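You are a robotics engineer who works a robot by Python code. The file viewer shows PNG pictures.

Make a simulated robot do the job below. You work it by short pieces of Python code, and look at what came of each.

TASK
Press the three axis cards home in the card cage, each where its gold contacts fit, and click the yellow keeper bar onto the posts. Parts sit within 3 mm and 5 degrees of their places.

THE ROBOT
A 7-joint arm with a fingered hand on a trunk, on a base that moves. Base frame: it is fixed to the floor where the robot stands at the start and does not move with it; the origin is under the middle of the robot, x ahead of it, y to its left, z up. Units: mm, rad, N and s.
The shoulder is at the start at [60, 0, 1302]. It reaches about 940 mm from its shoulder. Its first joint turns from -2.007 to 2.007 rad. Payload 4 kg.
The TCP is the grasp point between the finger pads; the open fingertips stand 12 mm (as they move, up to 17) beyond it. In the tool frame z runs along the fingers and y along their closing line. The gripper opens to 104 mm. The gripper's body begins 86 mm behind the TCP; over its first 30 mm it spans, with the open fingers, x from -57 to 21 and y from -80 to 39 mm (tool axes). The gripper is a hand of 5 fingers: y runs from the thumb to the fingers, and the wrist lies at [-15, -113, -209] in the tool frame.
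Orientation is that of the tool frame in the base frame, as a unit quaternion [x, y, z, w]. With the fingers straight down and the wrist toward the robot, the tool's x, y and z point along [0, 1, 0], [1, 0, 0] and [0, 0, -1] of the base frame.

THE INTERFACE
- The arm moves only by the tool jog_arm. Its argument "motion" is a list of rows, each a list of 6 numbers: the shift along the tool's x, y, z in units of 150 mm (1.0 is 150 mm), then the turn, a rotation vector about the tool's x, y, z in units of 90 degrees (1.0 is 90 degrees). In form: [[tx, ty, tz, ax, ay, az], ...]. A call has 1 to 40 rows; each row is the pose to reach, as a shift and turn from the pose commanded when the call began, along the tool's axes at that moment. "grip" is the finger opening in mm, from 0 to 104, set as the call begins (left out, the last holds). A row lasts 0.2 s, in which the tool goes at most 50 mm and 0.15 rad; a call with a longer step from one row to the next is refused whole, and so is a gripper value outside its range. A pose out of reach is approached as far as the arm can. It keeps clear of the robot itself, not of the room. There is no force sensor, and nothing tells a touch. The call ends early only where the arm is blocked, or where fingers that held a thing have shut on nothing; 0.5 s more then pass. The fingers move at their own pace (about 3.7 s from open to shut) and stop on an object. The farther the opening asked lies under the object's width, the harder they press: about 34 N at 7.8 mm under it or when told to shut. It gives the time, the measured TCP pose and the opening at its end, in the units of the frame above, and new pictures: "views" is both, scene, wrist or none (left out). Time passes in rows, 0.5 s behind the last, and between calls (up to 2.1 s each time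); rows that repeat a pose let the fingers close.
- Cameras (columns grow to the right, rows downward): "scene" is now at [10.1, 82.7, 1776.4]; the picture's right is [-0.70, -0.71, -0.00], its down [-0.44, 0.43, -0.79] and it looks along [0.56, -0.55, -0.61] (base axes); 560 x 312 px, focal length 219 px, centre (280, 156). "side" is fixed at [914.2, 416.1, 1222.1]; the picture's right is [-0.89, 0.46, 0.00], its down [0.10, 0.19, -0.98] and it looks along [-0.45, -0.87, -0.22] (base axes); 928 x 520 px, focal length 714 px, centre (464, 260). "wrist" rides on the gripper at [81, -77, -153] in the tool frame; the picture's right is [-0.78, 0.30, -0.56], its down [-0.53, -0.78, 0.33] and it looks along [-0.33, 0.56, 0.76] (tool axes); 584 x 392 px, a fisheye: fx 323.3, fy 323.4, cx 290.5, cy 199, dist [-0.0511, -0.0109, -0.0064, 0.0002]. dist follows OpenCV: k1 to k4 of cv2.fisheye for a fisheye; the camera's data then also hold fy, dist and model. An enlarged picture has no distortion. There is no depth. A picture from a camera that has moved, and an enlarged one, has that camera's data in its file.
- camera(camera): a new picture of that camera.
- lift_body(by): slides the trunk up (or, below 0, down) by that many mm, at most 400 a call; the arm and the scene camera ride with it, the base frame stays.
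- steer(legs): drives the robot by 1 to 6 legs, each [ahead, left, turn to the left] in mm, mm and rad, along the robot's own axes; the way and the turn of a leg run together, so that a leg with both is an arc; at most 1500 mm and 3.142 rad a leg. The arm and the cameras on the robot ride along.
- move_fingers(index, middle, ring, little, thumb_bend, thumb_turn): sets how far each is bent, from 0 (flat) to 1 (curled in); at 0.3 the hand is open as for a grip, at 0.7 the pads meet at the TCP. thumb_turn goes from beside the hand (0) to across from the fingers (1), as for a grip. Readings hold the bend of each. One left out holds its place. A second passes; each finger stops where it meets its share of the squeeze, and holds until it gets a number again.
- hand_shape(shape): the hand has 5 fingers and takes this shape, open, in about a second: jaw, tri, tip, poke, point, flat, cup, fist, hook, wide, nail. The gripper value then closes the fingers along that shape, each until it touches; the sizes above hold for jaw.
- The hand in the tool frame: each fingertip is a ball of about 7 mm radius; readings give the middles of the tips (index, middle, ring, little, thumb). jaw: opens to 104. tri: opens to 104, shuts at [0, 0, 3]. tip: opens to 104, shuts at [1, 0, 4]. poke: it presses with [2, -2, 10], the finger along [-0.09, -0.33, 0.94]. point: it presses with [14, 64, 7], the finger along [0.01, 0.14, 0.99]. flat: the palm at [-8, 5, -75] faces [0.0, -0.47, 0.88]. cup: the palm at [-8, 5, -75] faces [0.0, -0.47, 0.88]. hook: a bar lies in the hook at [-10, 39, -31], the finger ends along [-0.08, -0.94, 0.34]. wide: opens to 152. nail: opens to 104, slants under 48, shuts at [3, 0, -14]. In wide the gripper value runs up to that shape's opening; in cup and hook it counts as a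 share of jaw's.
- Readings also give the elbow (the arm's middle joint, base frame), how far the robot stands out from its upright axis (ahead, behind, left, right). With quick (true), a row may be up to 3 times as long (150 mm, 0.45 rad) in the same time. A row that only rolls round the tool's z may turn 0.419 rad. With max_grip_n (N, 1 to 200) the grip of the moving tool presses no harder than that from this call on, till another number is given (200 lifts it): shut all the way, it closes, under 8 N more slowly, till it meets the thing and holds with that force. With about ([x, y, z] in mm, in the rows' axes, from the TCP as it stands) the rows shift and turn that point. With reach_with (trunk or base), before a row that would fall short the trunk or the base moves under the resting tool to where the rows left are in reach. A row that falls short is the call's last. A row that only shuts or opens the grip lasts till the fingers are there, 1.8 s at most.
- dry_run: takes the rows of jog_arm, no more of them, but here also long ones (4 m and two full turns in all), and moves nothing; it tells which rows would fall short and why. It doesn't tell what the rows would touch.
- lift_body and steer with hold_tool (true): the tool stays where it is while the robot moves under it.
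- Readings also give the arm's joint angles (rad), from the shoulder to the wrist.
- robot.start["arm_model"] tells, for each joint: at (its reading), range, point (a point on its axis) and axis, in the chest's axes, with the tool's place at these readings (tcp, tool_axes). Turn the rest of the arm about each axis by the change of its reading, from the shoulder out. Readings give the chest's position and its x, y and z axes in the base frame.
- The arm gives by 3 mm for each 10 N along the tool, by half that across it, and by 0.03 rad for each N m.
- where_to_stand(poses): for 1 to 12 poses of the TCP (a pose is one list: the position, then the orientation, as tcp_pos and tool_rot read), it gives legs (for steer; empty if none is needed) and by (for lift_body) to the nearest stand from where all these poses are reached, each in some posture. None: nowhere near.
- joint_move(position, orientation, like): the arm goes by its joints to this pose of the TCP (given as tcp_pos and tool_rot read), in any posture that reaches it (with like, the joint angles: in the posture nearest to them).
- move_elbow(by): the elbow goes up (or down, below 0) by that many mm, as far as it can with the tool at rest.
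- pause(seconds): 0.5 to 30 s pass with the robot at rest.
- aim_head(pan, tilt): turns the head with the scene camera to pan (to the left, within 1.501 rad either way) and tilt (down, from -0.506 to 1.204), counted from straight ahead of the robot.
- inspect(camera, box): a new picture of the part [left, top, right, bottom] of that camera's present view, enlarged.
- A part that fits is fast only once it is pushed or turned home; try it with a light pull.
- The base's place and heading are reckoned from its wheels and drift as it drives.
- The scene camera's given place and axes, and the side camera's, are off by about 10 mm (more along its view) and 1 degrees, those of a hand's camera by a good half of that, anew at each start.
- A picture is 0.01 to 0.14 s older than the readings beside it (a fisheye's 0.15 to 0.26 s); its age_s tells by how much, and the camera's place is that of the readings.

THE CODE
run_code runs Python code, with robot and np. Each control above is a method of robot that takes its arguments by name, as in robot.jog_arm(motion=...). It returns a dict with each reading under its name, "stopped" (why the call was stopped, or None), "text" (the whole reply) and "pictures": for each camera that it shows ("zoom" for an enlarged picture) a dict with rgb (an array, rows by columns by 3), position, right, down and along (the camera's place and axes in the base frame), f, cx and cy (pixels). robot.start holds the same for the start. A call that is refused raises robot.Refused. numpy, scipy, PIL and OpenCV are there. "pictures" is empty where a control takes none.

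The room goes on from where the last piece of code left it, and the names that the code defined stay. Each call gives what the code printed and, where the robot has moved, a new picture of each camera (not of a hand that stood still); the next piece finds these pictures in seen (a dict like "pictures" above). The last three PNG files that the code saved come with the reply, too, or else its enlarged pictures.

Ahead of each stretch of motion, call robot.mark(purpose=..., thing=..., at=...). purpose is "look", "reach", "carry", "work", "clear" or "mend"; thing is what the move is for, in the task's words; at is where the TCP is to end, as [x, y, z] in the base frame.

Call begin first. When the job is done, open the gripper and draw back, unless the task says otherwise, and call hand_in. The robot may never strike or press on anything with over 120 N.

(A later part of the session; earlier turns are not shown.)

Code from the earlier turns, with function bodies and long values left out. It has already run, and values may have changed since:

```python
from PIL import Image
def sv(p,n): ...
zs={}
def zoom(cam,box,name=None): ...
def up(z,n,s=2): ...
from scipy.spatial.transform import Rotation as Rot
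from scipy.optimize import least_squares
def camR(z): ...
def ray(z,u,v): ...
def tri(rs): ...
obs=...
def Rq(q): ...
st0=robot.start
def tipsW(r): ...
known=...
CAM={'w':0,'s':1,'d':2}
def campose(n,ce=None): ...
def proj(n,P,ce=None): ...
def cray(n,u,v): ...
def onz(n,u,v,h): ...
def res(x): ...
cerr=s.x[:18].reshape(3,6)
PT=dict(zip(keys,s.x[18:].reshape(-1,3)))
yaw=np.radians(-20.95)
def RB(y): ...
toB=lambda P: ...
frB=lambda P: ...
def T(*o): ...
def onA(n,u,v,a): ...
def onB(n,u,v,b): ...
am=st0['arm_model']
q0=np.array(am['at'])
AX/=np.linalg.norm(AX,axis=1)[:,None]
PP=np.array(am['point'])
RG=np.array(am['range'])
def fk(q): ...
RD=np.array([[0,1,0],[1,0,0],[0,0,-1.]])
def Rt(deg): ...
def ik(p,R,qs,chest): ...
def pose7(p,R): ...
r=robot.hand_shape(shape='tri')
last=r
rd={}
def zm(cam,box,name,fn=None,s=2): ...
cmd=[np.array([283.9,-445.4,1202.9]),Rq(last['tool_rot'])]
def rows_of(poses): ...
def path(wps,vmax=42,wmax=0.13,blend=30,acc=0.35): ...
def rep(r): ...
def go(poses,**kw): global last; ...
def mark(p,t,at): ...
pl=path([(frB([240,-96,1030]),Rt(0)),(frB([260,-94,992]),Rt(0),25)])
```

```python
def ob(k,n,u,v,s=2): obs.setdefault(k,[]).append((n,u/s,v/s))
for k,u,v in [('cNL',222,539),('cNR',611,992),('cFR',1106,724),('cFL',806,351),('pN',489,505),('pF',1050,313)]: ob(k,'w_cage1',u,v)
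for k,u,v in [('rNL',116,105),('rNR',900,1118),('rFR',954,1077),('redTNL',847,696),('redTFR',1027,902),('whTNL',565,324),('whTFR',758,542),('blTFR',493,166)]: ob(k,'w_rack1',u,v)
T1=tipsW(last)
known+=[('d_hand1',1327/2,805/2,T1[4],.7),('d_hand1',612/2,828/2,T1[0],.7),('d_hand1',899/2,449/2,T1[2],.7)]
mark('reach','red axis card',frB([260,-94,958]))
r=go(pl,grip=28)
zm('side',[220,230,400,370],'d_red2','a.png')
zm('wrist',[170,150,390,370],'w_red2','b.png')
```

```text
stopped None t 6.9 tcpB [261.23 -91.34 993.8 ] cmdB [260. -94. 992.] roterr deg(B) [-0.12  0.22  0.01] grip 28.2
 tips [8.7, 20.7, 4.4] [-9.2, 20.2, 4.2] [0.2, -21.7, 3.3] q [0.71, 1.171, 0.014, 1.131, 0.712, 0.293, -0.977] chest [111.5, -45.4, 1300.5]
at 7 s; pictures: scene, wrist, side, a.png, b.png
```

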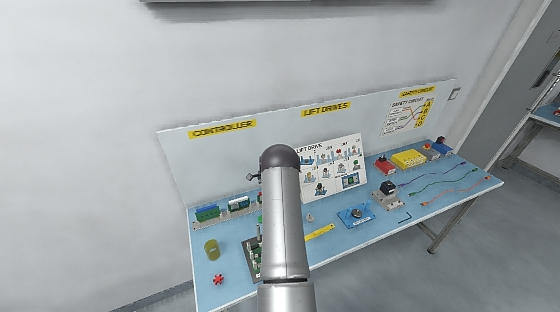

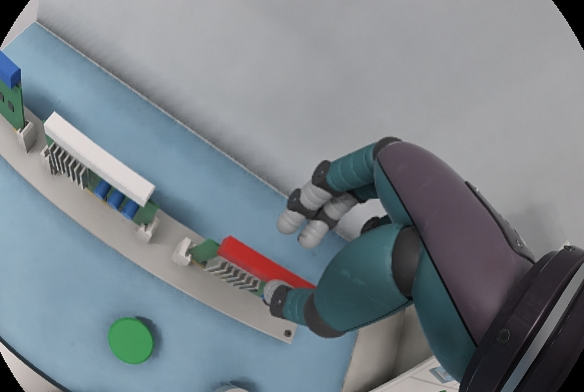

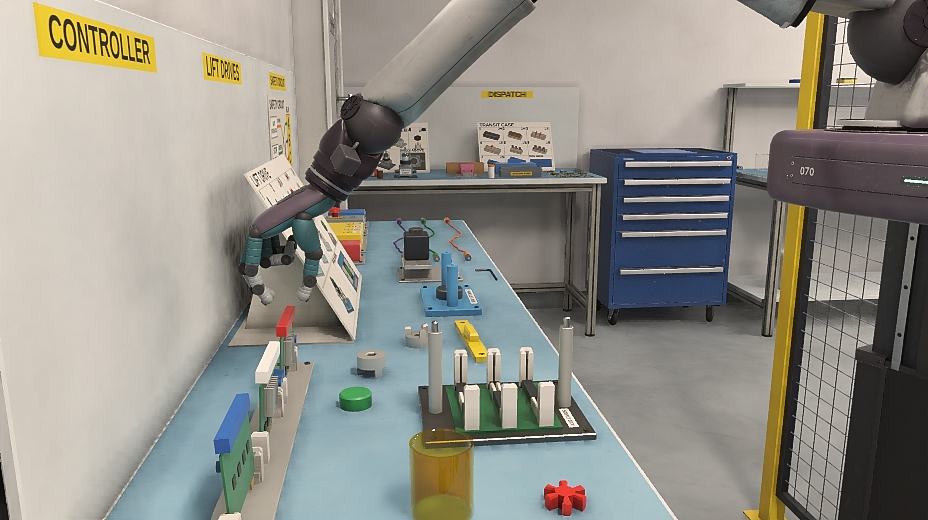

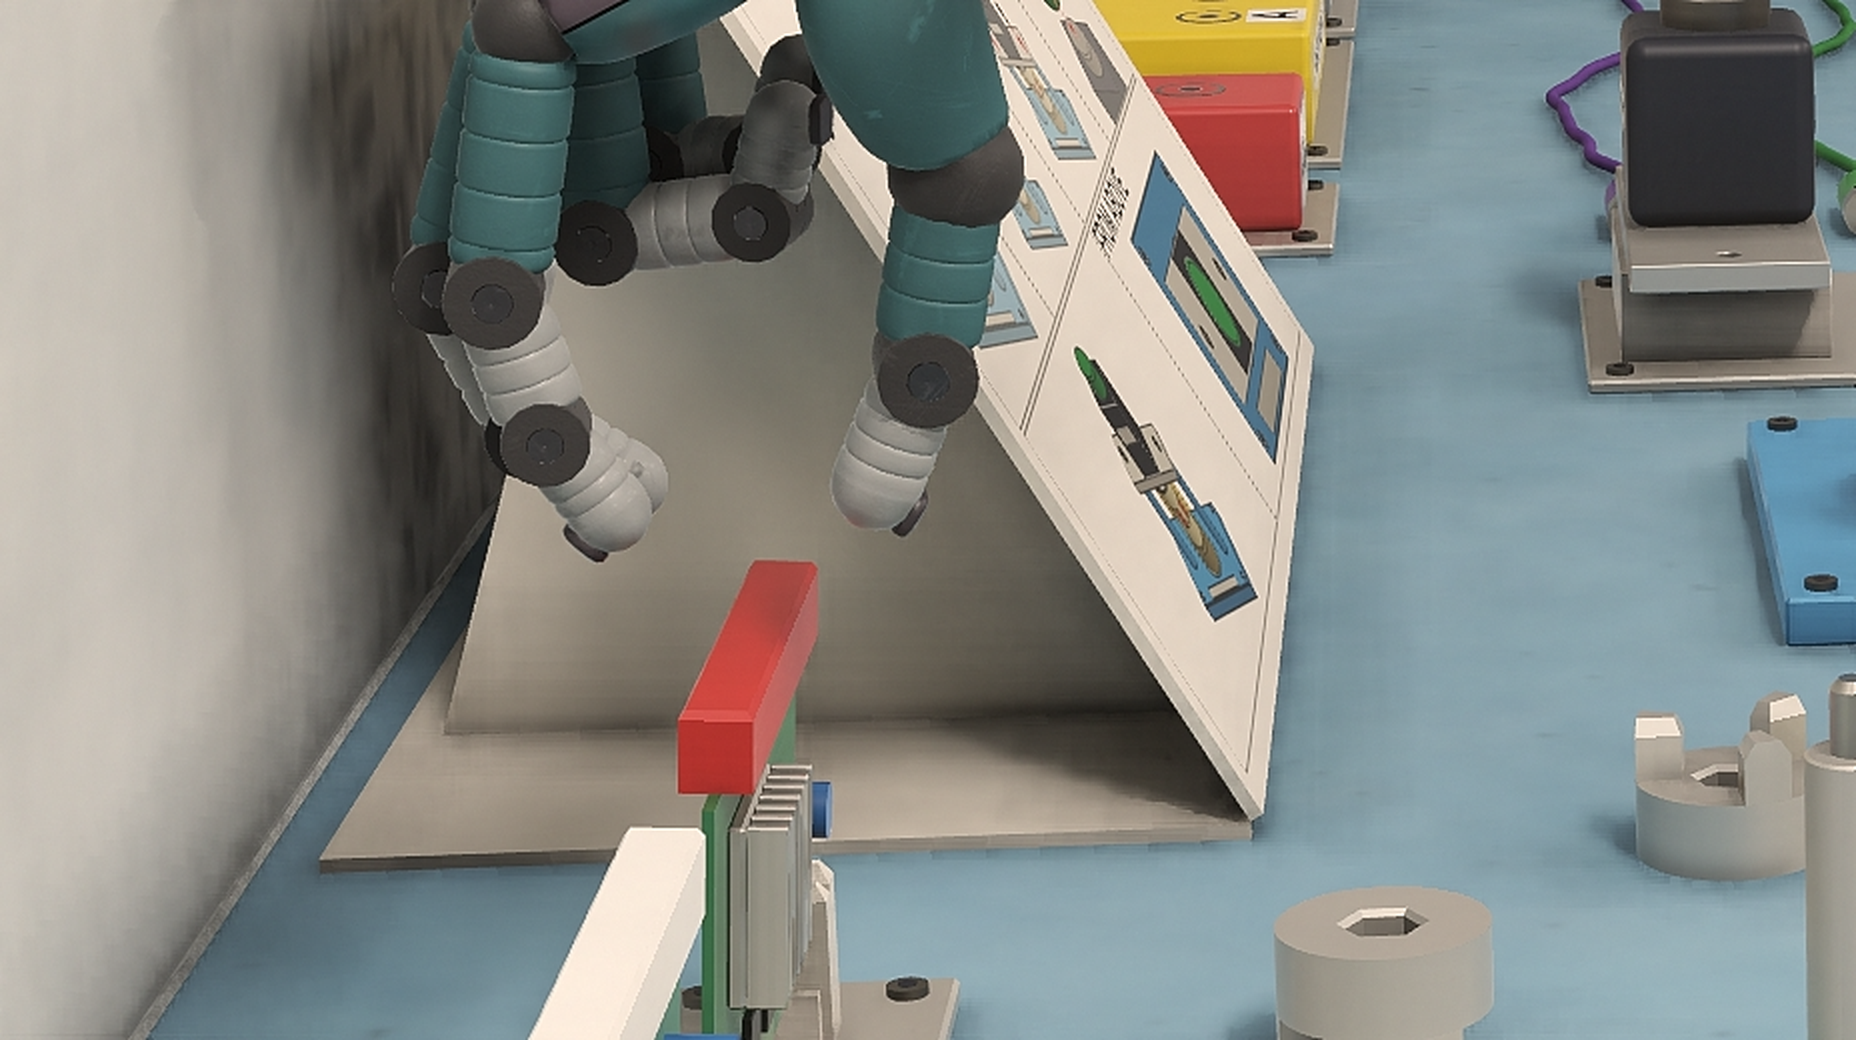

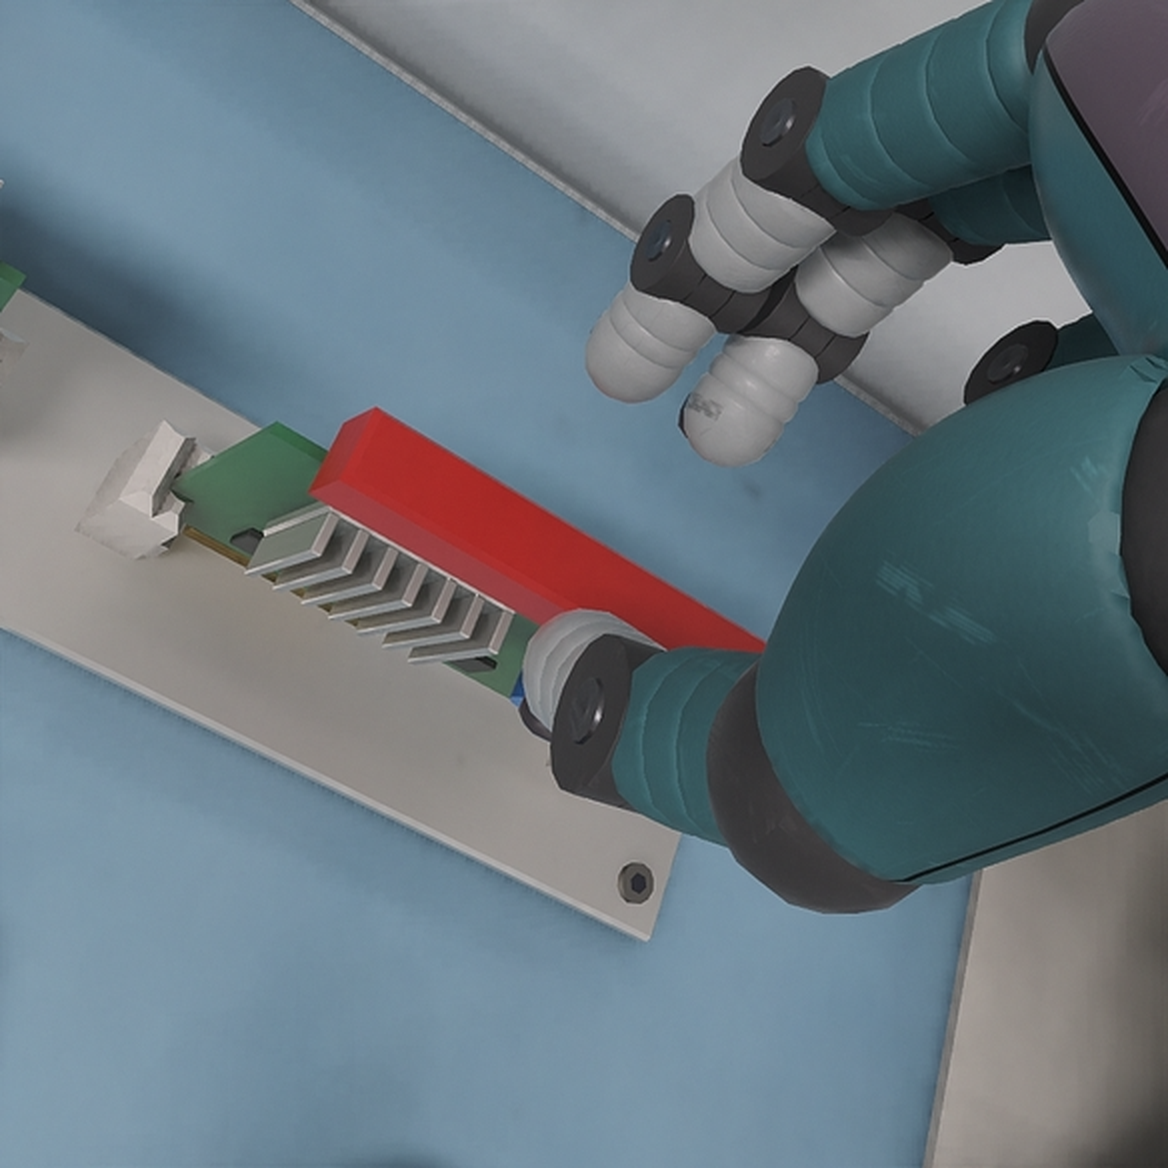

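```python
c=robot.camera(camera='wrist'); print(list(c.keys()), c['text'][:300])
pw=st0['pictures']['wrist']; R00=Rq(st0['tool_rot'])
camT_p=R00.T@(pw['position']-np.array(st0['tcp_pos'])); camT_R=R00.T@camR(pw); print(camT_p)
def toolpose(z):
    R=camR(z)@camT_R.T; return np.array(z['position'])-R@camT_p,R
def showpose(z):
    p,R=toolpose(z); print('tool',toB(p),'rot vs cmd',np.degrees(Rot.from_matrix(R@cmd[1].T).as_rotvec())@RB(yaw)); return p,R
p,R=showpose(zs['w_red2']); showpose(c['pictures']['wrist']); showpose(seen['wrist'])
zm('side',[220,230,400,370],'d_red2b'); zm('wrist',[170,150,390,370],'w_red2b')
import cv2
def g(z): return cv2.cvtColor(z['rgb'],cv2.COLOR_RGB2GRAY).astype(np.float32)
print(cv2.phaseCorrelate(g(zs['w_red2'])[180:340,20:260],g(zs['w_red2b'])[180:340,20:260]))
zm('wrist',[0,40,190,260],'w_wh2','a.png')
```

```text
['stopped', 'text', 'taken', 'pictures'] taken
[  81.62  -78.42 -152.77]
tool [261.36 -91.54 992.62] rot vs cmd [-0.05  0.2   0.19]
tool [261.36 -91.54 992.62] rot vs cmd [-0.05  0.2   0.19]
tool [261.36 -91.54 992.62] rot vs cmd [-0.05  0.2   0.19]
((-0.005227770562100886, 0.00010937102754837724), 0.9820940580964088)
at 7 s; pictures: a.png
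```

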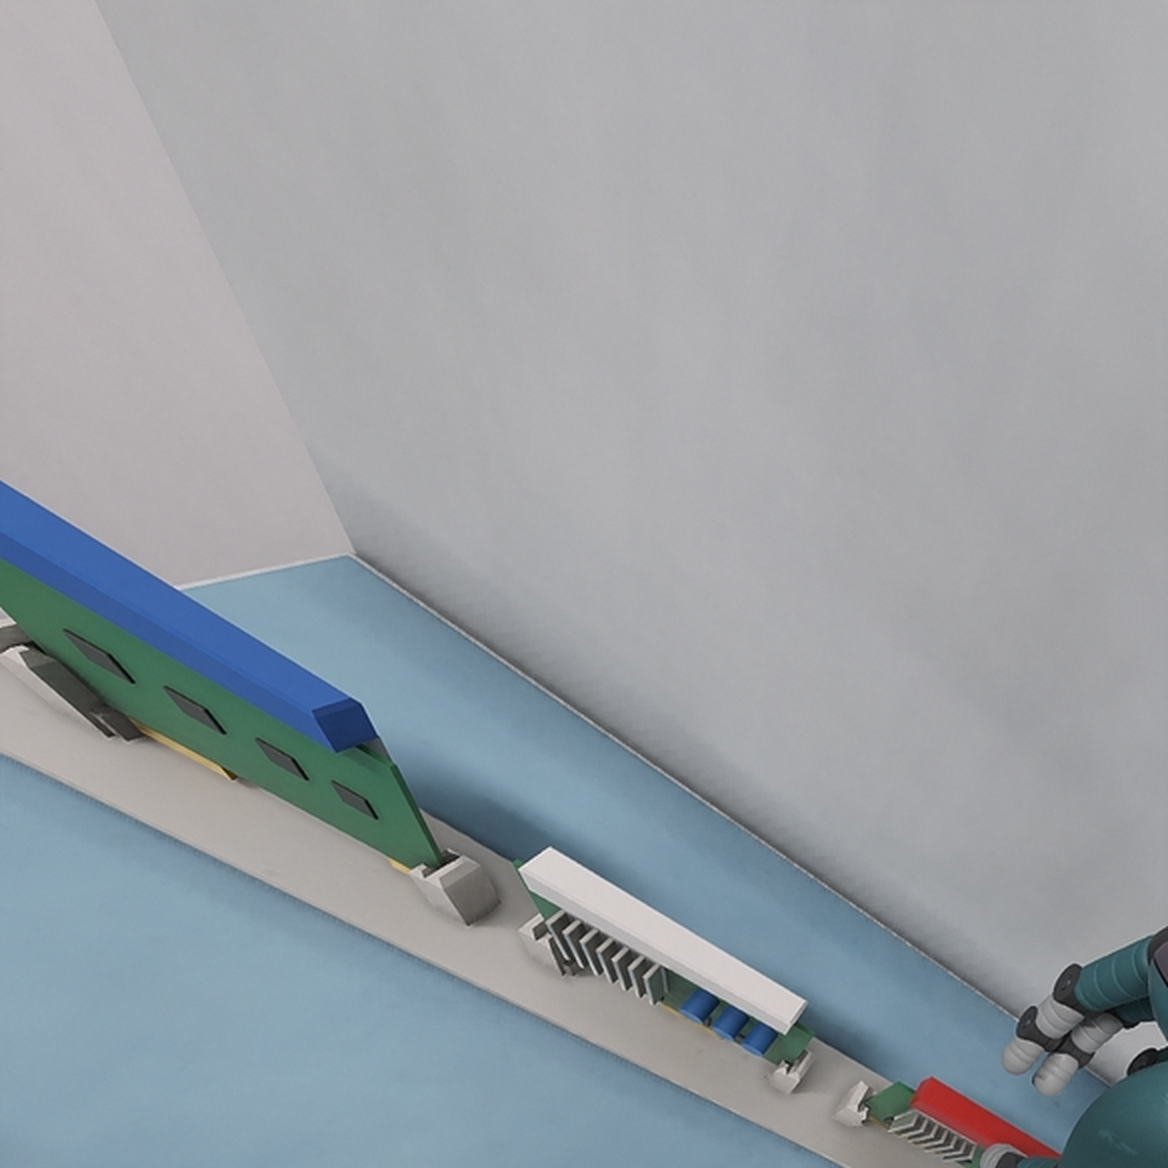

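```python
camT_p=np.array([81.2,-77.4,-152.9])
ob('rNR','w_red2',637,883); ob('rNR','d_red2',908,985)
ob('redTNL','w_red2',345,484); ob('redTNL','d_red2',749,711)
ob('redTFL','w_red2',381,415); ob('redTFL','d_red2',686,711)
ob('redTFR','d_red2',755,561)
ob('whTFR','d_red2',629,828); ob('whTFR','w_wh2',806,1001); ob('whTNL','w_wh2',523,868); ob('blTFR','w_wh2',354,698)
T2=tipsW(last)
known+=[('d_red2',613/2,513/2,T2[0],.5),('d_red2',631/2,480/2,T2[1],.5),('d_red2',876/2,484/2,T2[4],.5)]
# tips in the tool frame as the wrist camera sees them
tipobs=[('w_red2',631/2,357/2,last['fingertips'][0],.3),('w_red2',727/2,422/2,last['fingertips'][1],.3),('w_red2',585/2,671/2,last['fingertips'][4],.4),
('w_hand0',283/2,915/2,st0['fingertips'][4],.8),('w_hand0',556/2,267/2,st0['fingertips'][1],.4),('w_hand0',632/2,305/2,st0['fingertips'][2],.4)]
known=[k for k in known if k[0][0]!='w']
def stop_of(n): return rd[n]['t'] if n in rd else 0.0
serr={}; drift=np.zeros(3)
def adj(t,o,R,se,dr):
    e=se.get(t)
    if e is not None: o=o+e[:3]; R=Rot.from_rotvec(e[3:]).as_matrix()@R
    if t==0.0: D=RB(dr[2]); o=D@o+[dr[0],dr[1],0]; R=D@R
    return o,R
_cR={}
def campose(n,ce=None,se=None,dr=None):
    ce=cerr if ce is None else ce; se=serr if se is None else se; dr=drift if dr is None else dr
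    z=zs[n]; e=ce[CAM[n[0]]]
    if id(z) not in _cR: _cR[id(z)]=(camR(z),z)
    R=_cR[id(z)][0]
    o,R=np.array(z['position'])+R@e[:3], R@Rot.from_rotvec(e[3:]).as_matrix()
    if n[0]=='w': o,R=adj(stop_of(n),o,R,se,dr)
    if n[0]=='s': o,R=adj(stop_of(n),o,R,{},dr)
    return o,R
def perr(n,oR,P,u,v):
    z=zs[n]; q=(P-oR[0])@oR[1]; d=np.array([(u-z['cx'])/z['f'],(v-z['cy'])/z['f'],1]); d/=np.linalg.norm(d)
    return q-d*(q@d)
groups=[['cNL','cNR','cFR','cFL'],['pF','pN'],['rNL','rNR','rFR'],['hL','hR'],['redTNL','redTFR','redTFL','whTNL','whTFR','blTFR','blTNL']]
def BA(verbose=True):
    global cerr,serr,drift,PT
    keys=list(obs); stops=sorted({stop_of(o[0]) for k in keys for o in obs[k] if o[0][0]=='w'}); kst=sorted({stop_of(k[0]) for k in known})
    P0=np.array([PT[k] if k in PT else tri([cray(*o) for o in obs[k]])[0] for k in keys]); ns=len(stops); nk=len(kst)
    names={o[0] for k in keys for o in obs[k]}|{k[0] for k in known}
    def unpack(x):
        i=21+6*ns; return x[:18].reshape(3,6),x[18:21],dict(zip(stops,x[21:i].reshape(-1,6))),dict(zip(kst,x[i:i+3*nk].reshape(-1,3))),dict(zip(keys,x[i+3*nk:].reshape(-1,3)))
    def res(x,lab=None):
        ce,dr,se,ke,P=unpack(x); cp={n:campose(n,ce,se,dr) for n in names}; r=[]
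        for k in keys:
            for n,u,v in obs[k]:
                e=perr(n,cp[n],P[k],u,v)/(0.5 if (n[0]=='s' or 'T' in k) else 0.25); r.append(e)
                if lab is not None: lab.append((k,n,np.linalg.norm(e)))
        for n,u,v,Q,s in known:
            t=stop_of(n); Q=adj(t,Q+ke[t],np.eye(3),{},dr)[0]; e=perr(n,cp[n],Q,u,v)/s; r.append(e)
            if lab is not None: lab.append(('tip',n,np.linalg.norm(e)))
        oR=(camT_p+camT_R@ce[0,:3],camT_R@Rot.from_rotvec(ce[0,3:]).as_matrix())
        for n,u,v,Q,s in tipobs:
            e=perr(n,oR,np.array(Q),u,v)/(s+0.3); r.append(e)
            if lab is not None: lab.append(('tip',n,np.linalg.norm(e)))
        r+=[ce[0]/[4,4,5,.007,.007,.007],ce[1]/[7,7,10,.012,.012,.012],ce[2]/[7,7,10,.012,.012,.012],dr/[2,2,.003]]
        r+=[e/[.6,.6,.6,.0015,.0015,.0015] for e in se.values()]+[e/.6 for e in ke.values()]
        for gk in groups:
            h=np.array([P[k][2] for k in gk]); r.append((h-h.mean())/(0.4 if 'T' in gk[0] else 0.1))
        r.append(((P['pF']+P['pN'])/2-(P['cNL']+P['cNR']+P['cFR']+P['cFL'])/4)[:2]/0.1)
        return np.concatenate(r)
    x0=np.r_[cerr.ravel(),drift,np.zeros(6*ns+3*nk),P0.ravel()]
    s=least_squares(res,x0,x_scale='jac',loss='soft_l1',f_scale=1.5,max_nfev=30)
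    cerr,drift,serr,ke,PT=unpack(s.x); lab=[]; res(s.x,lab)
    sd=np.sqrt(np.diag(np.linalg.inv(s.jac.T@s.jac)))[-3*len(keys):].reshape(-1,3)
    if verbose:
        print('cost',s.cost,'\n',np.c_[cerr[:,:3],np.degrees(cerr[:,3:])],drift*[1,1,57.3]); print({t:e*[1,1,1,57.3,57.3,57.3] for t,e in serr.items()},ke)
        for k,d in zip(keys,sd): print(k,toB(PT[k]),d)
        print([(a,b,round(c,1)) for a,b,c in lab if c>2.5])
BA()
```

```text
cost 62.54207483614194 
 [[ 0.77 -0.3   0.88  0.34 -0.21 -0.17]
 [ 6.7  -5.04 10.07  0.39 -0.35 -0.78]
 [-8.88 -0.71 -9.32  0.12  0.23  0.05]] [ 2.42  0.58 -0.01]
{0.0: array([ 0.15, -0.09,  0.54, -0.  ,  0.01, -0.05]), 2.6: array([ 0.11, -0.34, -0.02, -0.02, -0.05,  0.09]), 6.9: array([ 0.48, -0.07, -0.12, -0.  , -0.01, -0.01])} {0.0: array([0.02, 0.21, 0.13]), 2.6: array([-0.4 ,  0.25, -0.49]), 6.9: array([-0.43,  0.09, -0.04])}
cNL [-82.96  73.39 870.46] [0.85 0.8  0.63]
cNR [-82.81 -68.08 870.41] [0.67 0.72 0.62]
cFR [ 88.84 -68.23 870.37] [0.59 0.71 0.62]
cFL [ 88.79  73.7  870.4 ] [0.77 0.83 0.62]
pF [ 80.62   2.96 978.81] [0.67 0.75 0.56]
pN [-74.93   2.55 978.81] [0.74 0.73 0.56]
rNL [249.02 268.6  867.35] [1.24 1.18 0.66]
rNR [ 248.59 -182.6   867.31] [0.6  0.8  0.64]
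rFR [ 286.65 -182.72  867.34] [0.75 0.84 0.66]
hL [   0.01 -185.53  869.76] [0.56 0.71 0.64]
hR [  10.8  -340.73  869.81] [0.62 0.84 0.64]
redTNL [257.96 -61.39 959.84] [0.67 0.86 0.65]
redTFR [ 268.4  -152.8   960.08] [0.65 0.85 0.62]
whTNL [258.27  88.14 959.57] [0.82 0.98 0.68]
whTFR [268.51  -2.65 960.39] [0.69 0.89 0.64]
blTFR [276.76 146.74 960.18] [0.91 1.07 0.66]
blTNL [265.6  237.74 959.91] [1.14 1.29 0.72]
redTFL [268.09 -62.12 960.24] [0.68 0.96 0.7 ]
[('pF', 'd_cage', np.float64(2.7)), ('redTNL', 's_rack', np.float64(3.8)), ('whTNL', 's_rack', np.float64(3.2)), ('tip', 'd_hand1', np.float64(8.2))]
at 7 s; pictures: none, as the robot has not moved
```

```python
known=[k for k in known if not(k[0]=='d_hand1' and k[1]==899/2)]
def dB(d): return cmd[0]+RB(yaw)@np.array(d,float)
r=go(path([(dB([5.9,0,-34.8]),cmd[1],15)]))
r=go([(cmd[0],cmd[1])],grip=0)
print(r['bend'])
```

```text
stopped None t 8.3 tcpB [264.15 -93.11 959.3 ] cmdB [265.9 -94.  957.2] roterr deg(B) [-0.12  0.22  0.01] grip 28.2
 tips [8.7, 20.7, 4.4] [-9.2, 20.2, 4.2] [0.2, -21.7, 3.3] q [0.724, 1.258, 0.042, 1.068, 0.709, 0.267, -0.997] chest [111.6, -45.5, 1300.5]
stopped None t 10.2 tcpB [264.56 -93.06 959.1 ] cmdB [265.9 -94.  957.2] roterr deg(B) [-0.19  0.13  0.01] grip 4.3
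 tips [7.9, 8.3, 3.7] [-7.8, 9.6, 3.1] [0.9, -11.1, 1.7] q [0.726, 1.258, 0.045, 1.07, 0.709, 0.264, -1.0] chest [111.8, -45.6, 1300.5]
[0.68, 0.69, 1.0, 1.0, 0.66, 1.0]
at 10 s; pictures: scene, wrist, side
```

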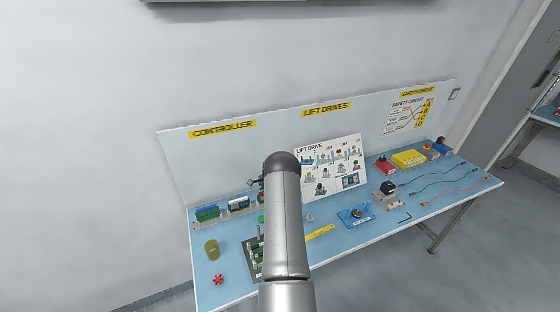

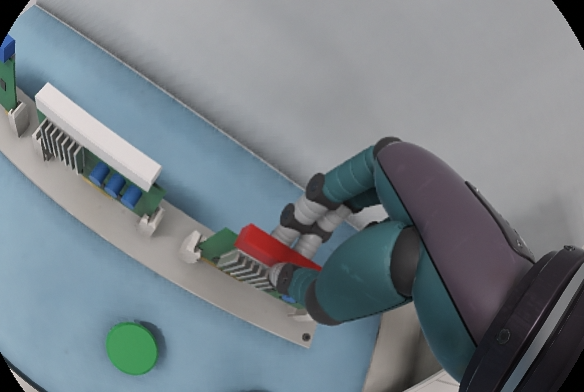

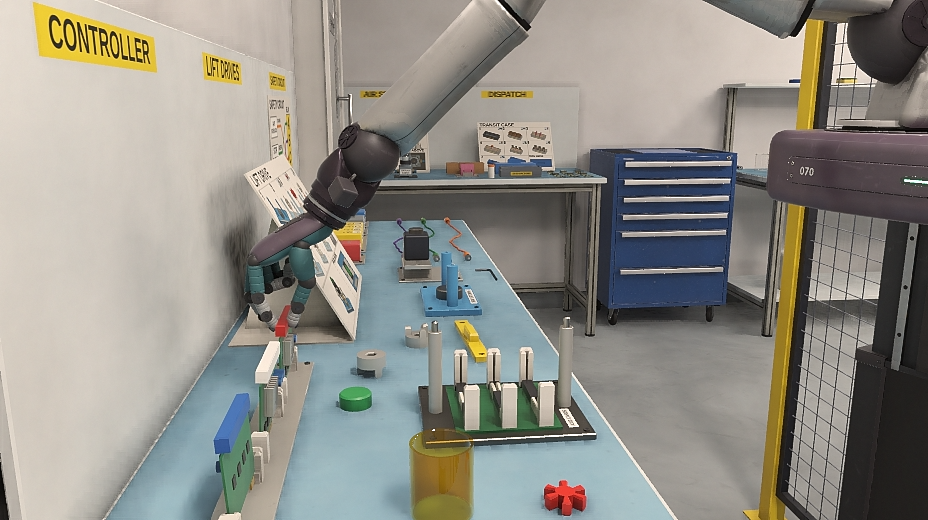

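```python
zm('side',[220,270,380,380],'d_red3','a.png')
showpose(zm('wrist',[170,150,390,370],'w_red3','b.png'))
```

```text
tool [265.77 -93.18 957.88] rot vs cmd [-0.06  0.08  0.06]
at 10 s; pictures: a.png, b.png
```

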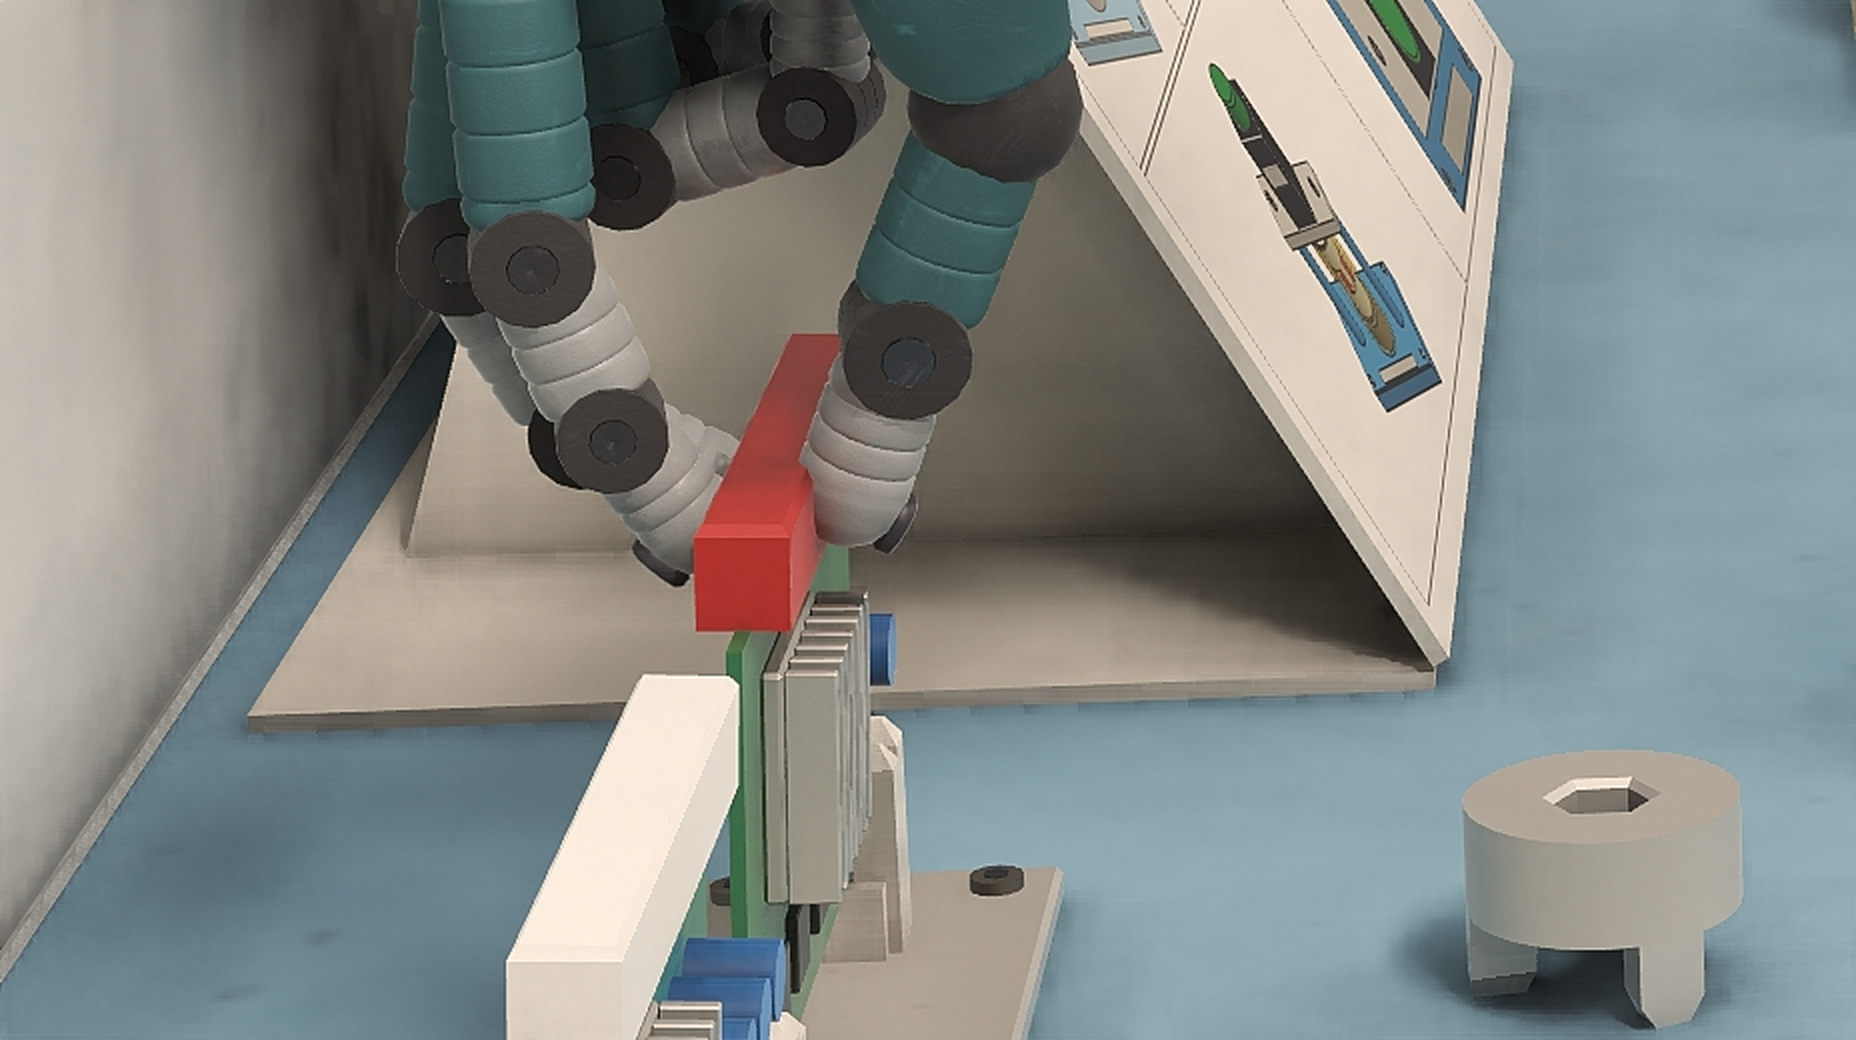

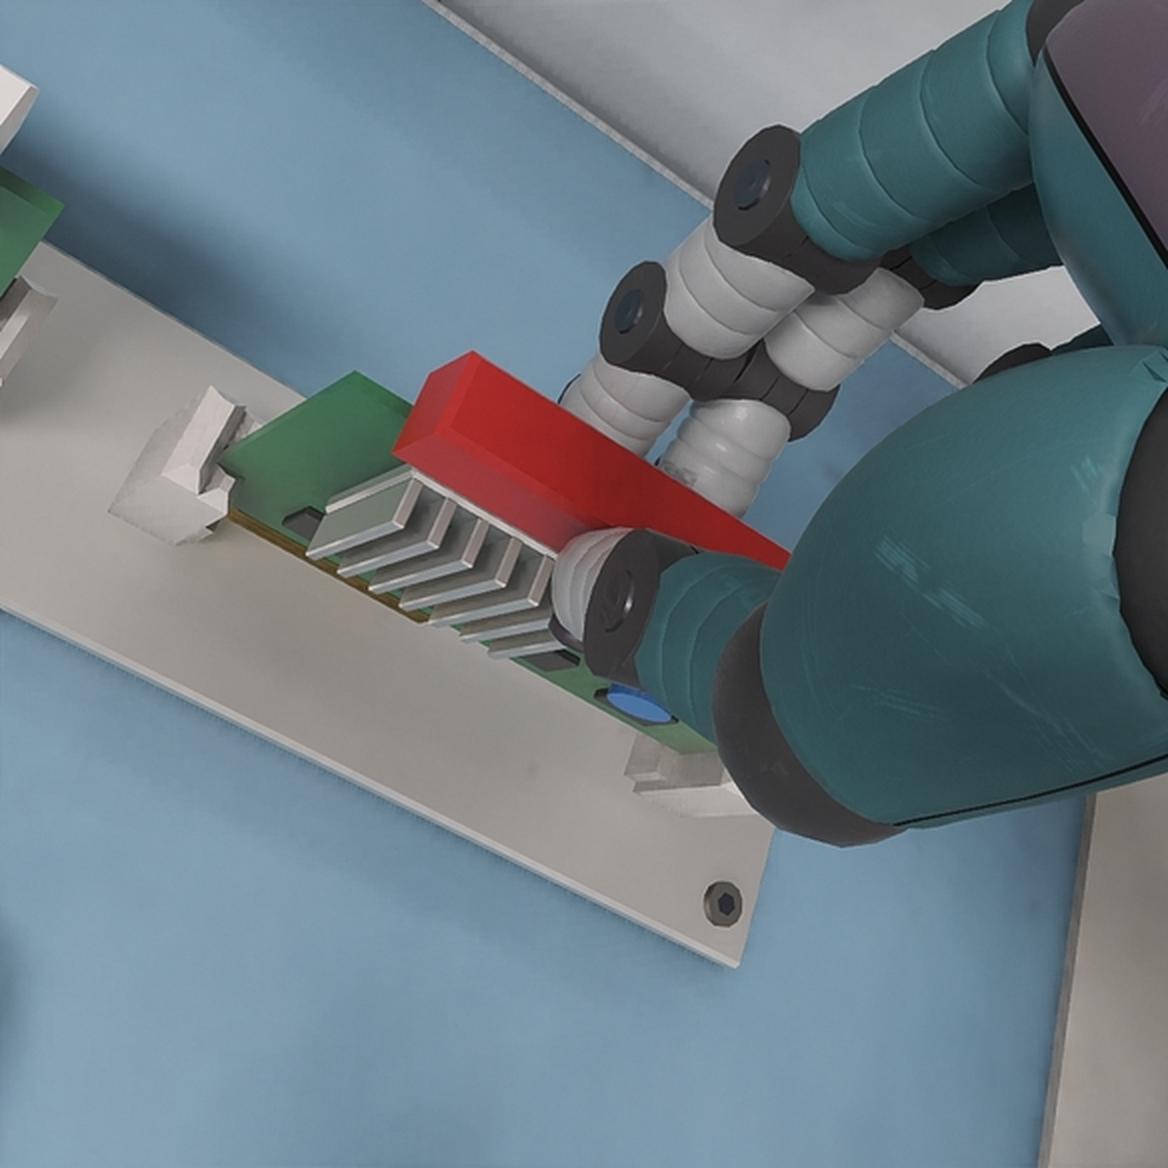

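```python
ob('rNR','w_red3',725,903)
print('pcb bottom',onA('w_rack1',738/2,840/2,266.5),onA('w_rack1',744/2,831/2,266.5),onA('w_rack1',803/2,925/2,266.5),onA('w_rack1',811/2,915/2,266.5))
R0=Rt(0)
mark('carry','red axis card',frB([-39,17,963]))
pl=path([(frB([266.3,-94,992]),R0,16),(frB([262,-94,1025]),R0,30),(frB([200,-90,1040]),R0),(frB([50,-68,1040]),R0),(frB([-34,5,1036]),R0,35),(frB([-39,16,1017]),R0,18)])
r=go(pl)
zm('side',[450,260,630,400],'d_red4','a.png')
showpose(zm('wrist',[130,170,350,390],'w_red4','b.png'))
```

```text
pcb bottom [266.5  -62.77 871.97] [266.5  -62.31 877.2 ] [ 266.5  -102.49  871.74] [ 266.5  -102.07  878.12]
stopped None t 14.6 tcpB [ -38.71   18.59 1017.1 ] cmdB [ -39.   16. 1017.] roterr deg(B) [-0.19  0.13  0.01] grip 4.3
 tips [7.7, 10.5, 4.1] [-8.5, 8.9, 4.3] [0.0, -11.2, 2.5] q [1.478, 0.955, 0.845, 2.332, 0.482, -0.559, -1.213] chest [110.6, -45.2, 1302.7]
tool [ -38.12   17.6  1017.84] rot vs cmd [-0.05  0.17  0.18]
at 15 s; pictures: scene, wrist, side, a.png, b.png
```

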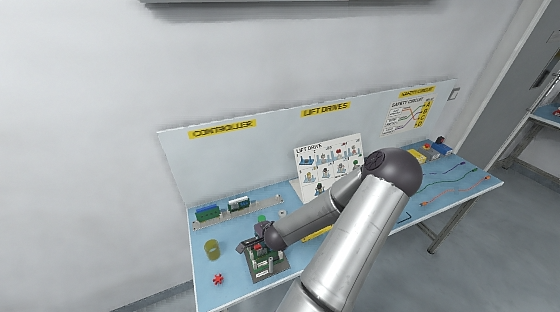

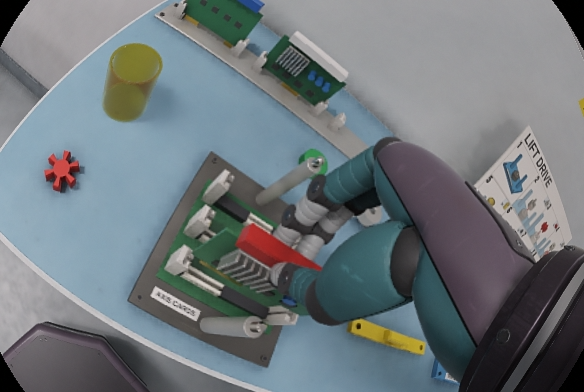

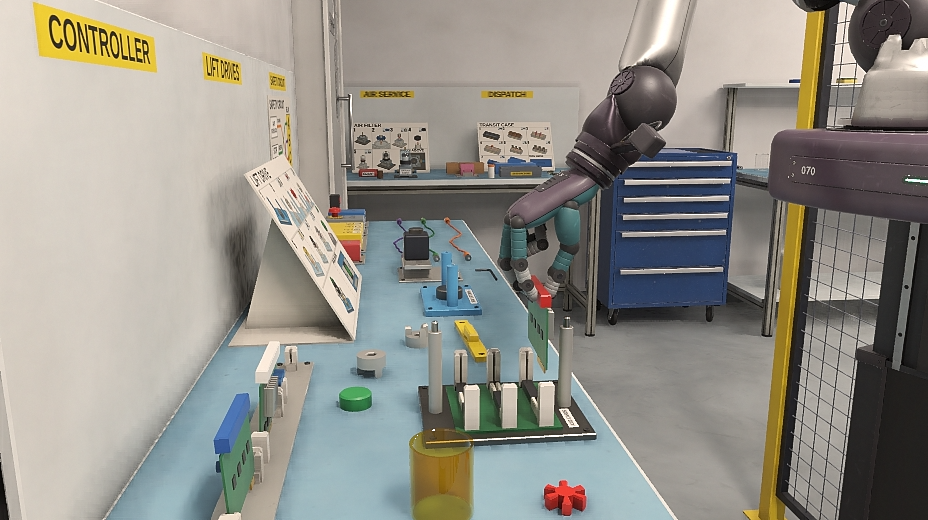

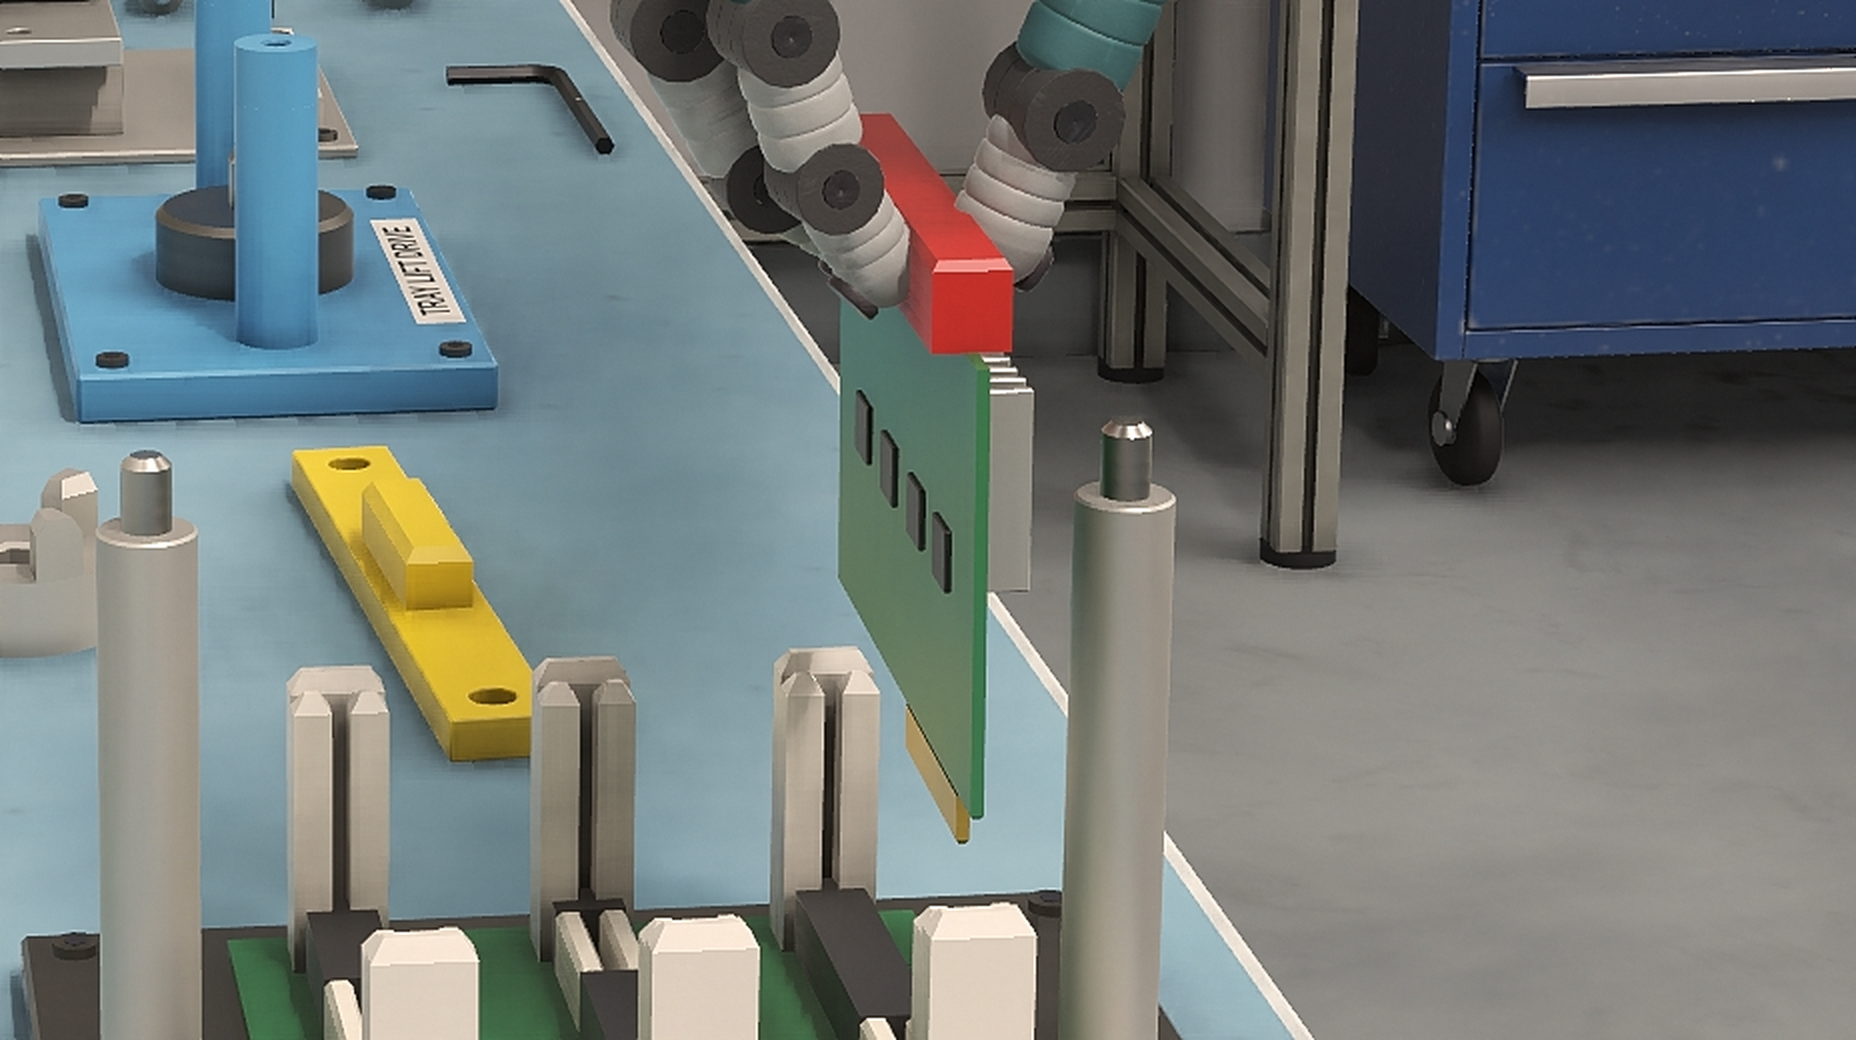

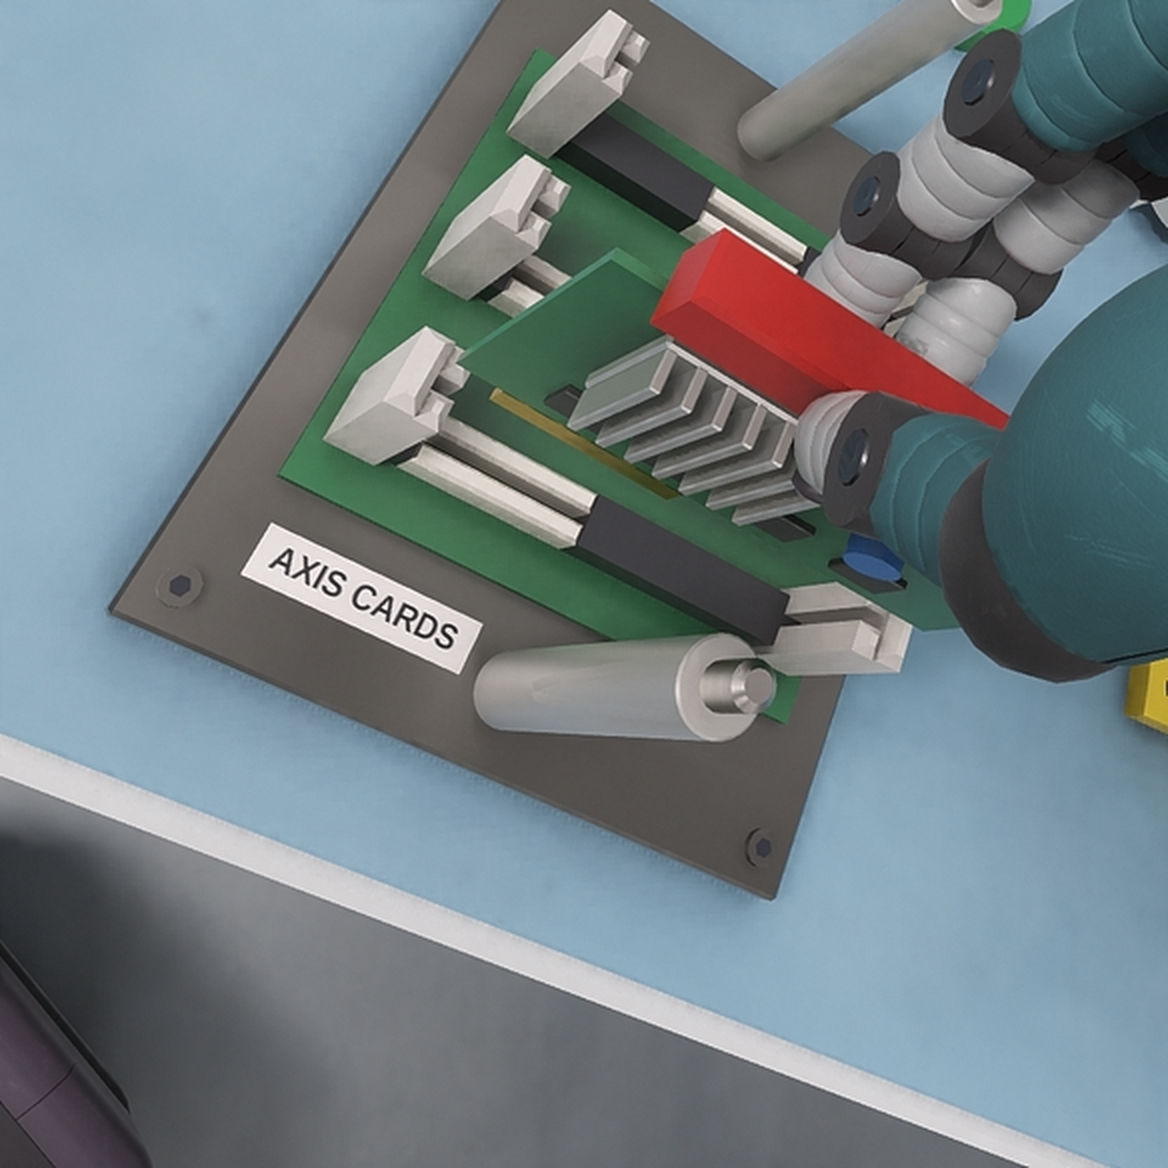

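```python
ob('cNL','w_red4',180,584); ob('cNR','w_red4',763,847); ob('pN','w_red4',758,686)
for k in ('pF','pN','cFR','cNR','cFL','hL','hR'): obs[k]=[o for o in obs[k] if o[0]!='d_cage']
ob('pF','d_top',173,129); ob('pN','d_top',1701,73); ob('cFR','d_top',63,884); ob('cNR','d_top',1577,818); ob('cFL','d_bot',155,886); ob('hL','d_top',714,505); ob('hR','d_top',491,143)
BA()
def cagefit():
    c=(PT['pF']+PT['pN']+PT['cNL']+PT['cNR']+PT['cFR']+PT['cFL'])/6
    va=(PT['pF']-PT['pN'])+(PT['cFL']-PT['cNL'])+(PT['cFR']-PT['cNR']); vb=(PT['cNL']-PT['cNR'])+(PT['cFL']-PT['cFR'])
    v=va[:2]+np.array([vb[1],-vb[0]]); return np.array([c[0],c[1],0]),np.arctan2(v[1],v[0])
Cc,yaw=cagefit(); print(Cc,np.degrees(yaw))
def fitbody(ol,x0,show=True):
    def res(x):
        R=Rot.from_rotvec(np.radians(x[3:6])).as_matrix()
        return np.concatenate([perr(n,campose(n),frB(x[:3]+R@np.array(m,float)),u/2,v/2) for n,u,v,m in ol])
    s=least_squares(res,x0)
    if show: print('pose (bench)',s.x,'res',np.linalg.norm(s.fun.reshape(-1,3),axis=1))
    return s.x
print(T(('w_red4',615/2,248/2),('d_red4',975/2,371/2)),T(('w_red4',460/2,363/2),('d_red4',984/2,818/2)),T(('w_red4',919/2,631/2),('d_red4',849/2,577/2)))
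x=fitbody([('w_red4',615,248,(1,55,70)),('w_red4',460,363,(-1,55,0)),('w_red4',919,631,(-1,-55,0)),('d_red4',975,371,(1,55,70)),('d_red4',989,371,(-1,55,70)),('d_red4',971,818,(1,55,0)),('d_red4',984,818,(-1,55,0)),('d_red4',838,577,(1,-55,0))],[-42,0,936,0,0,0])
print('connector top',onB('d_top',1241/2,806/2,-50),'shoulder',onB('d_top',1697/2,190/2,0))
```

```text
cost 57.18618514836152 
 [[ 0.72 -0.44  0.97  0.27 -0.21 -0.13]
 [ 7.04 -5.03 11.19  0.39 -0.34 -0.75]
 [-9.51 -0.65 -7.82  0.13  0.25  0.08]] [ 2.89  0.28 -0.01]
{0.0: array([ 0.23, -0.09,  0.75, -0.  ,  0.  , -0.04]), 2.6: array([ 0.36, -0.48,  0.07, -0.03, -0.07,  0.08]), 6.9: array([ 0.46, -0.65, -0.1 , -0.05, -0.01,  0.  ]), 10.2: array([-0.35,  0.13, -0.09,  0.02,  0.03, -0.02]), 14.6: array([-0.17,  1.09, -0.39,  0.08,  0.01,  0.  ])} {0.0: array([-0.04,  0.18, -0.04]), 2.6: array([-0.07,  0.06, -0.25]), 6.9: array([-0.49,  0.04,  0.17])}
cNL [-82.43  72.82 870.99] [0.69 0.7  0.62]
cNR [-82.6  -68.58 871.03] [0.57 0.66 0.61]
cFR [ 88.74 -68.98 871.02] [0.51 0.66 0.61]
cFL [ 88.83  72.76 871.02] [0.65 0.73 0.62]
pF [ 80.72   2.2  979.52] [0.58 0.68 0.57]
pN [-74.75   1.83 979.6 ] [0.6  0.65 0.57]
rNL [249.5  267.53 867.54] [1.11 1.02 0.66]
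rNR [ 248.69 -183.28  867.5 ] [0.53 0.77 0.64]
rFR [ 286.7  -183.44  867.53] [0.68 0.82 0.66]
hL [   0.33 -186.    869.84] [0.52 0.68 0.62]
hR [  11.21 -341.11  869.81] [0.62 0.82 0.62]
redTNL [258.07 -62.13 959.99] [0.6  0.81 0.66]
redTFR [ 268.46 -153.5   960.23] [0.59 0.82 0.62]
whTNL [258.49  87.23 959.74] [0.74 0.87 0.68]
whTFR [268.66  -3.46 960.54] [0.61 0.82 0.64]
blTFR [277.   145.73 960.34] [0.82 0.93 0.66]
blTNL [265.86 236.63 960.06] [1.05 1.15 0.73]
redTFL [268.19 -62.75 960.4 ] [0.62 0.94 0.7 ]
[('pN', 'd_top', np.float64(2.6)), ('redTNL', 's_rack', np.float64(3.8)), ('whTNL', 's_rack', np.float64(3.2))]
[ 520.3  -269.73    0.  ] -20.975756280957263
(array([ -39.99,   56.51, 1005.68]), array([0.27, 0.27])) (array([-42.7 ,  55.59, 936.32]), array([0.35, 0.35])) (array([-45.13, -52.73, 937.39]), array([0.53, 0.53]))
pose (bench) [-42.97   1.1  936.48  -0.41   0.64  -1.28] res [0.45 0.8  0.97 0.31 0.32 0.4  0.31 0.49]
connector top [-42.23 -50.   882.78] shoulder [-77.89   0.   967.88]
at 15 s; pictures: none, as the robot has not moved
```

```python
def overlay(n,lines,fn,crop=None,s=2):
    im=np.array(Image.fromarray(zs[n]['rgb']).resize((zs[n]['rgb'].shape[1]*s,zs[n]['rgb'].shape[0]*s),Image.LANCZOS)).copy()
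    for pts,col in lines:
        p,_=proj(n,frB(np.array(pts,float))); p=np.round((p*s-0.5)*16).astype(np.int32)
        cv2.polylines(im,[p],False,col,1,cv2.LINE_AA,4)
    im=Image.fromarray(im)
    if crop: im=im.crop([int(c*s/2) for c in crop])
    im.save(fn)
def cagelines():
    L=[]
    for a in (-42,0,42):
        for sg in (1,-1):
            L.append(([(a-6,sg*58.5,924),(a+6,sg*58.5,924)],(255,0,255)))
            L.append(([(a,sg*58.5,924),(a,sg*55.5,921),(a,sg*49,921),(a,sg*49,883)],(255,0,255)))
    return L
def cardlines(x):
    R=Rot.from_rotvec(np.radians(x[3:6])).as_matrix()
    return [([x[:3]+R@np.array(m) for m in [(0,55,70),(0,55,0),(0,-55,0),(0,-55,70)]],(0,255,255)),([x[:3]+R@np.array(m) for m in [(5,45,84),(-5,45,84),(-5,-45,84),(5,-45,84),(5,45,84)]],(0,255,255))]
overlay('w_red4',cagelines()+cardlines(x),'a.png',(280,0,1050,770),3); overlay('d_red4',cagelines()+cardlines(x),'b.png',(500,80,1250,1040),3)
```

```text
at 15 s; pictures: a.png, b.png
```

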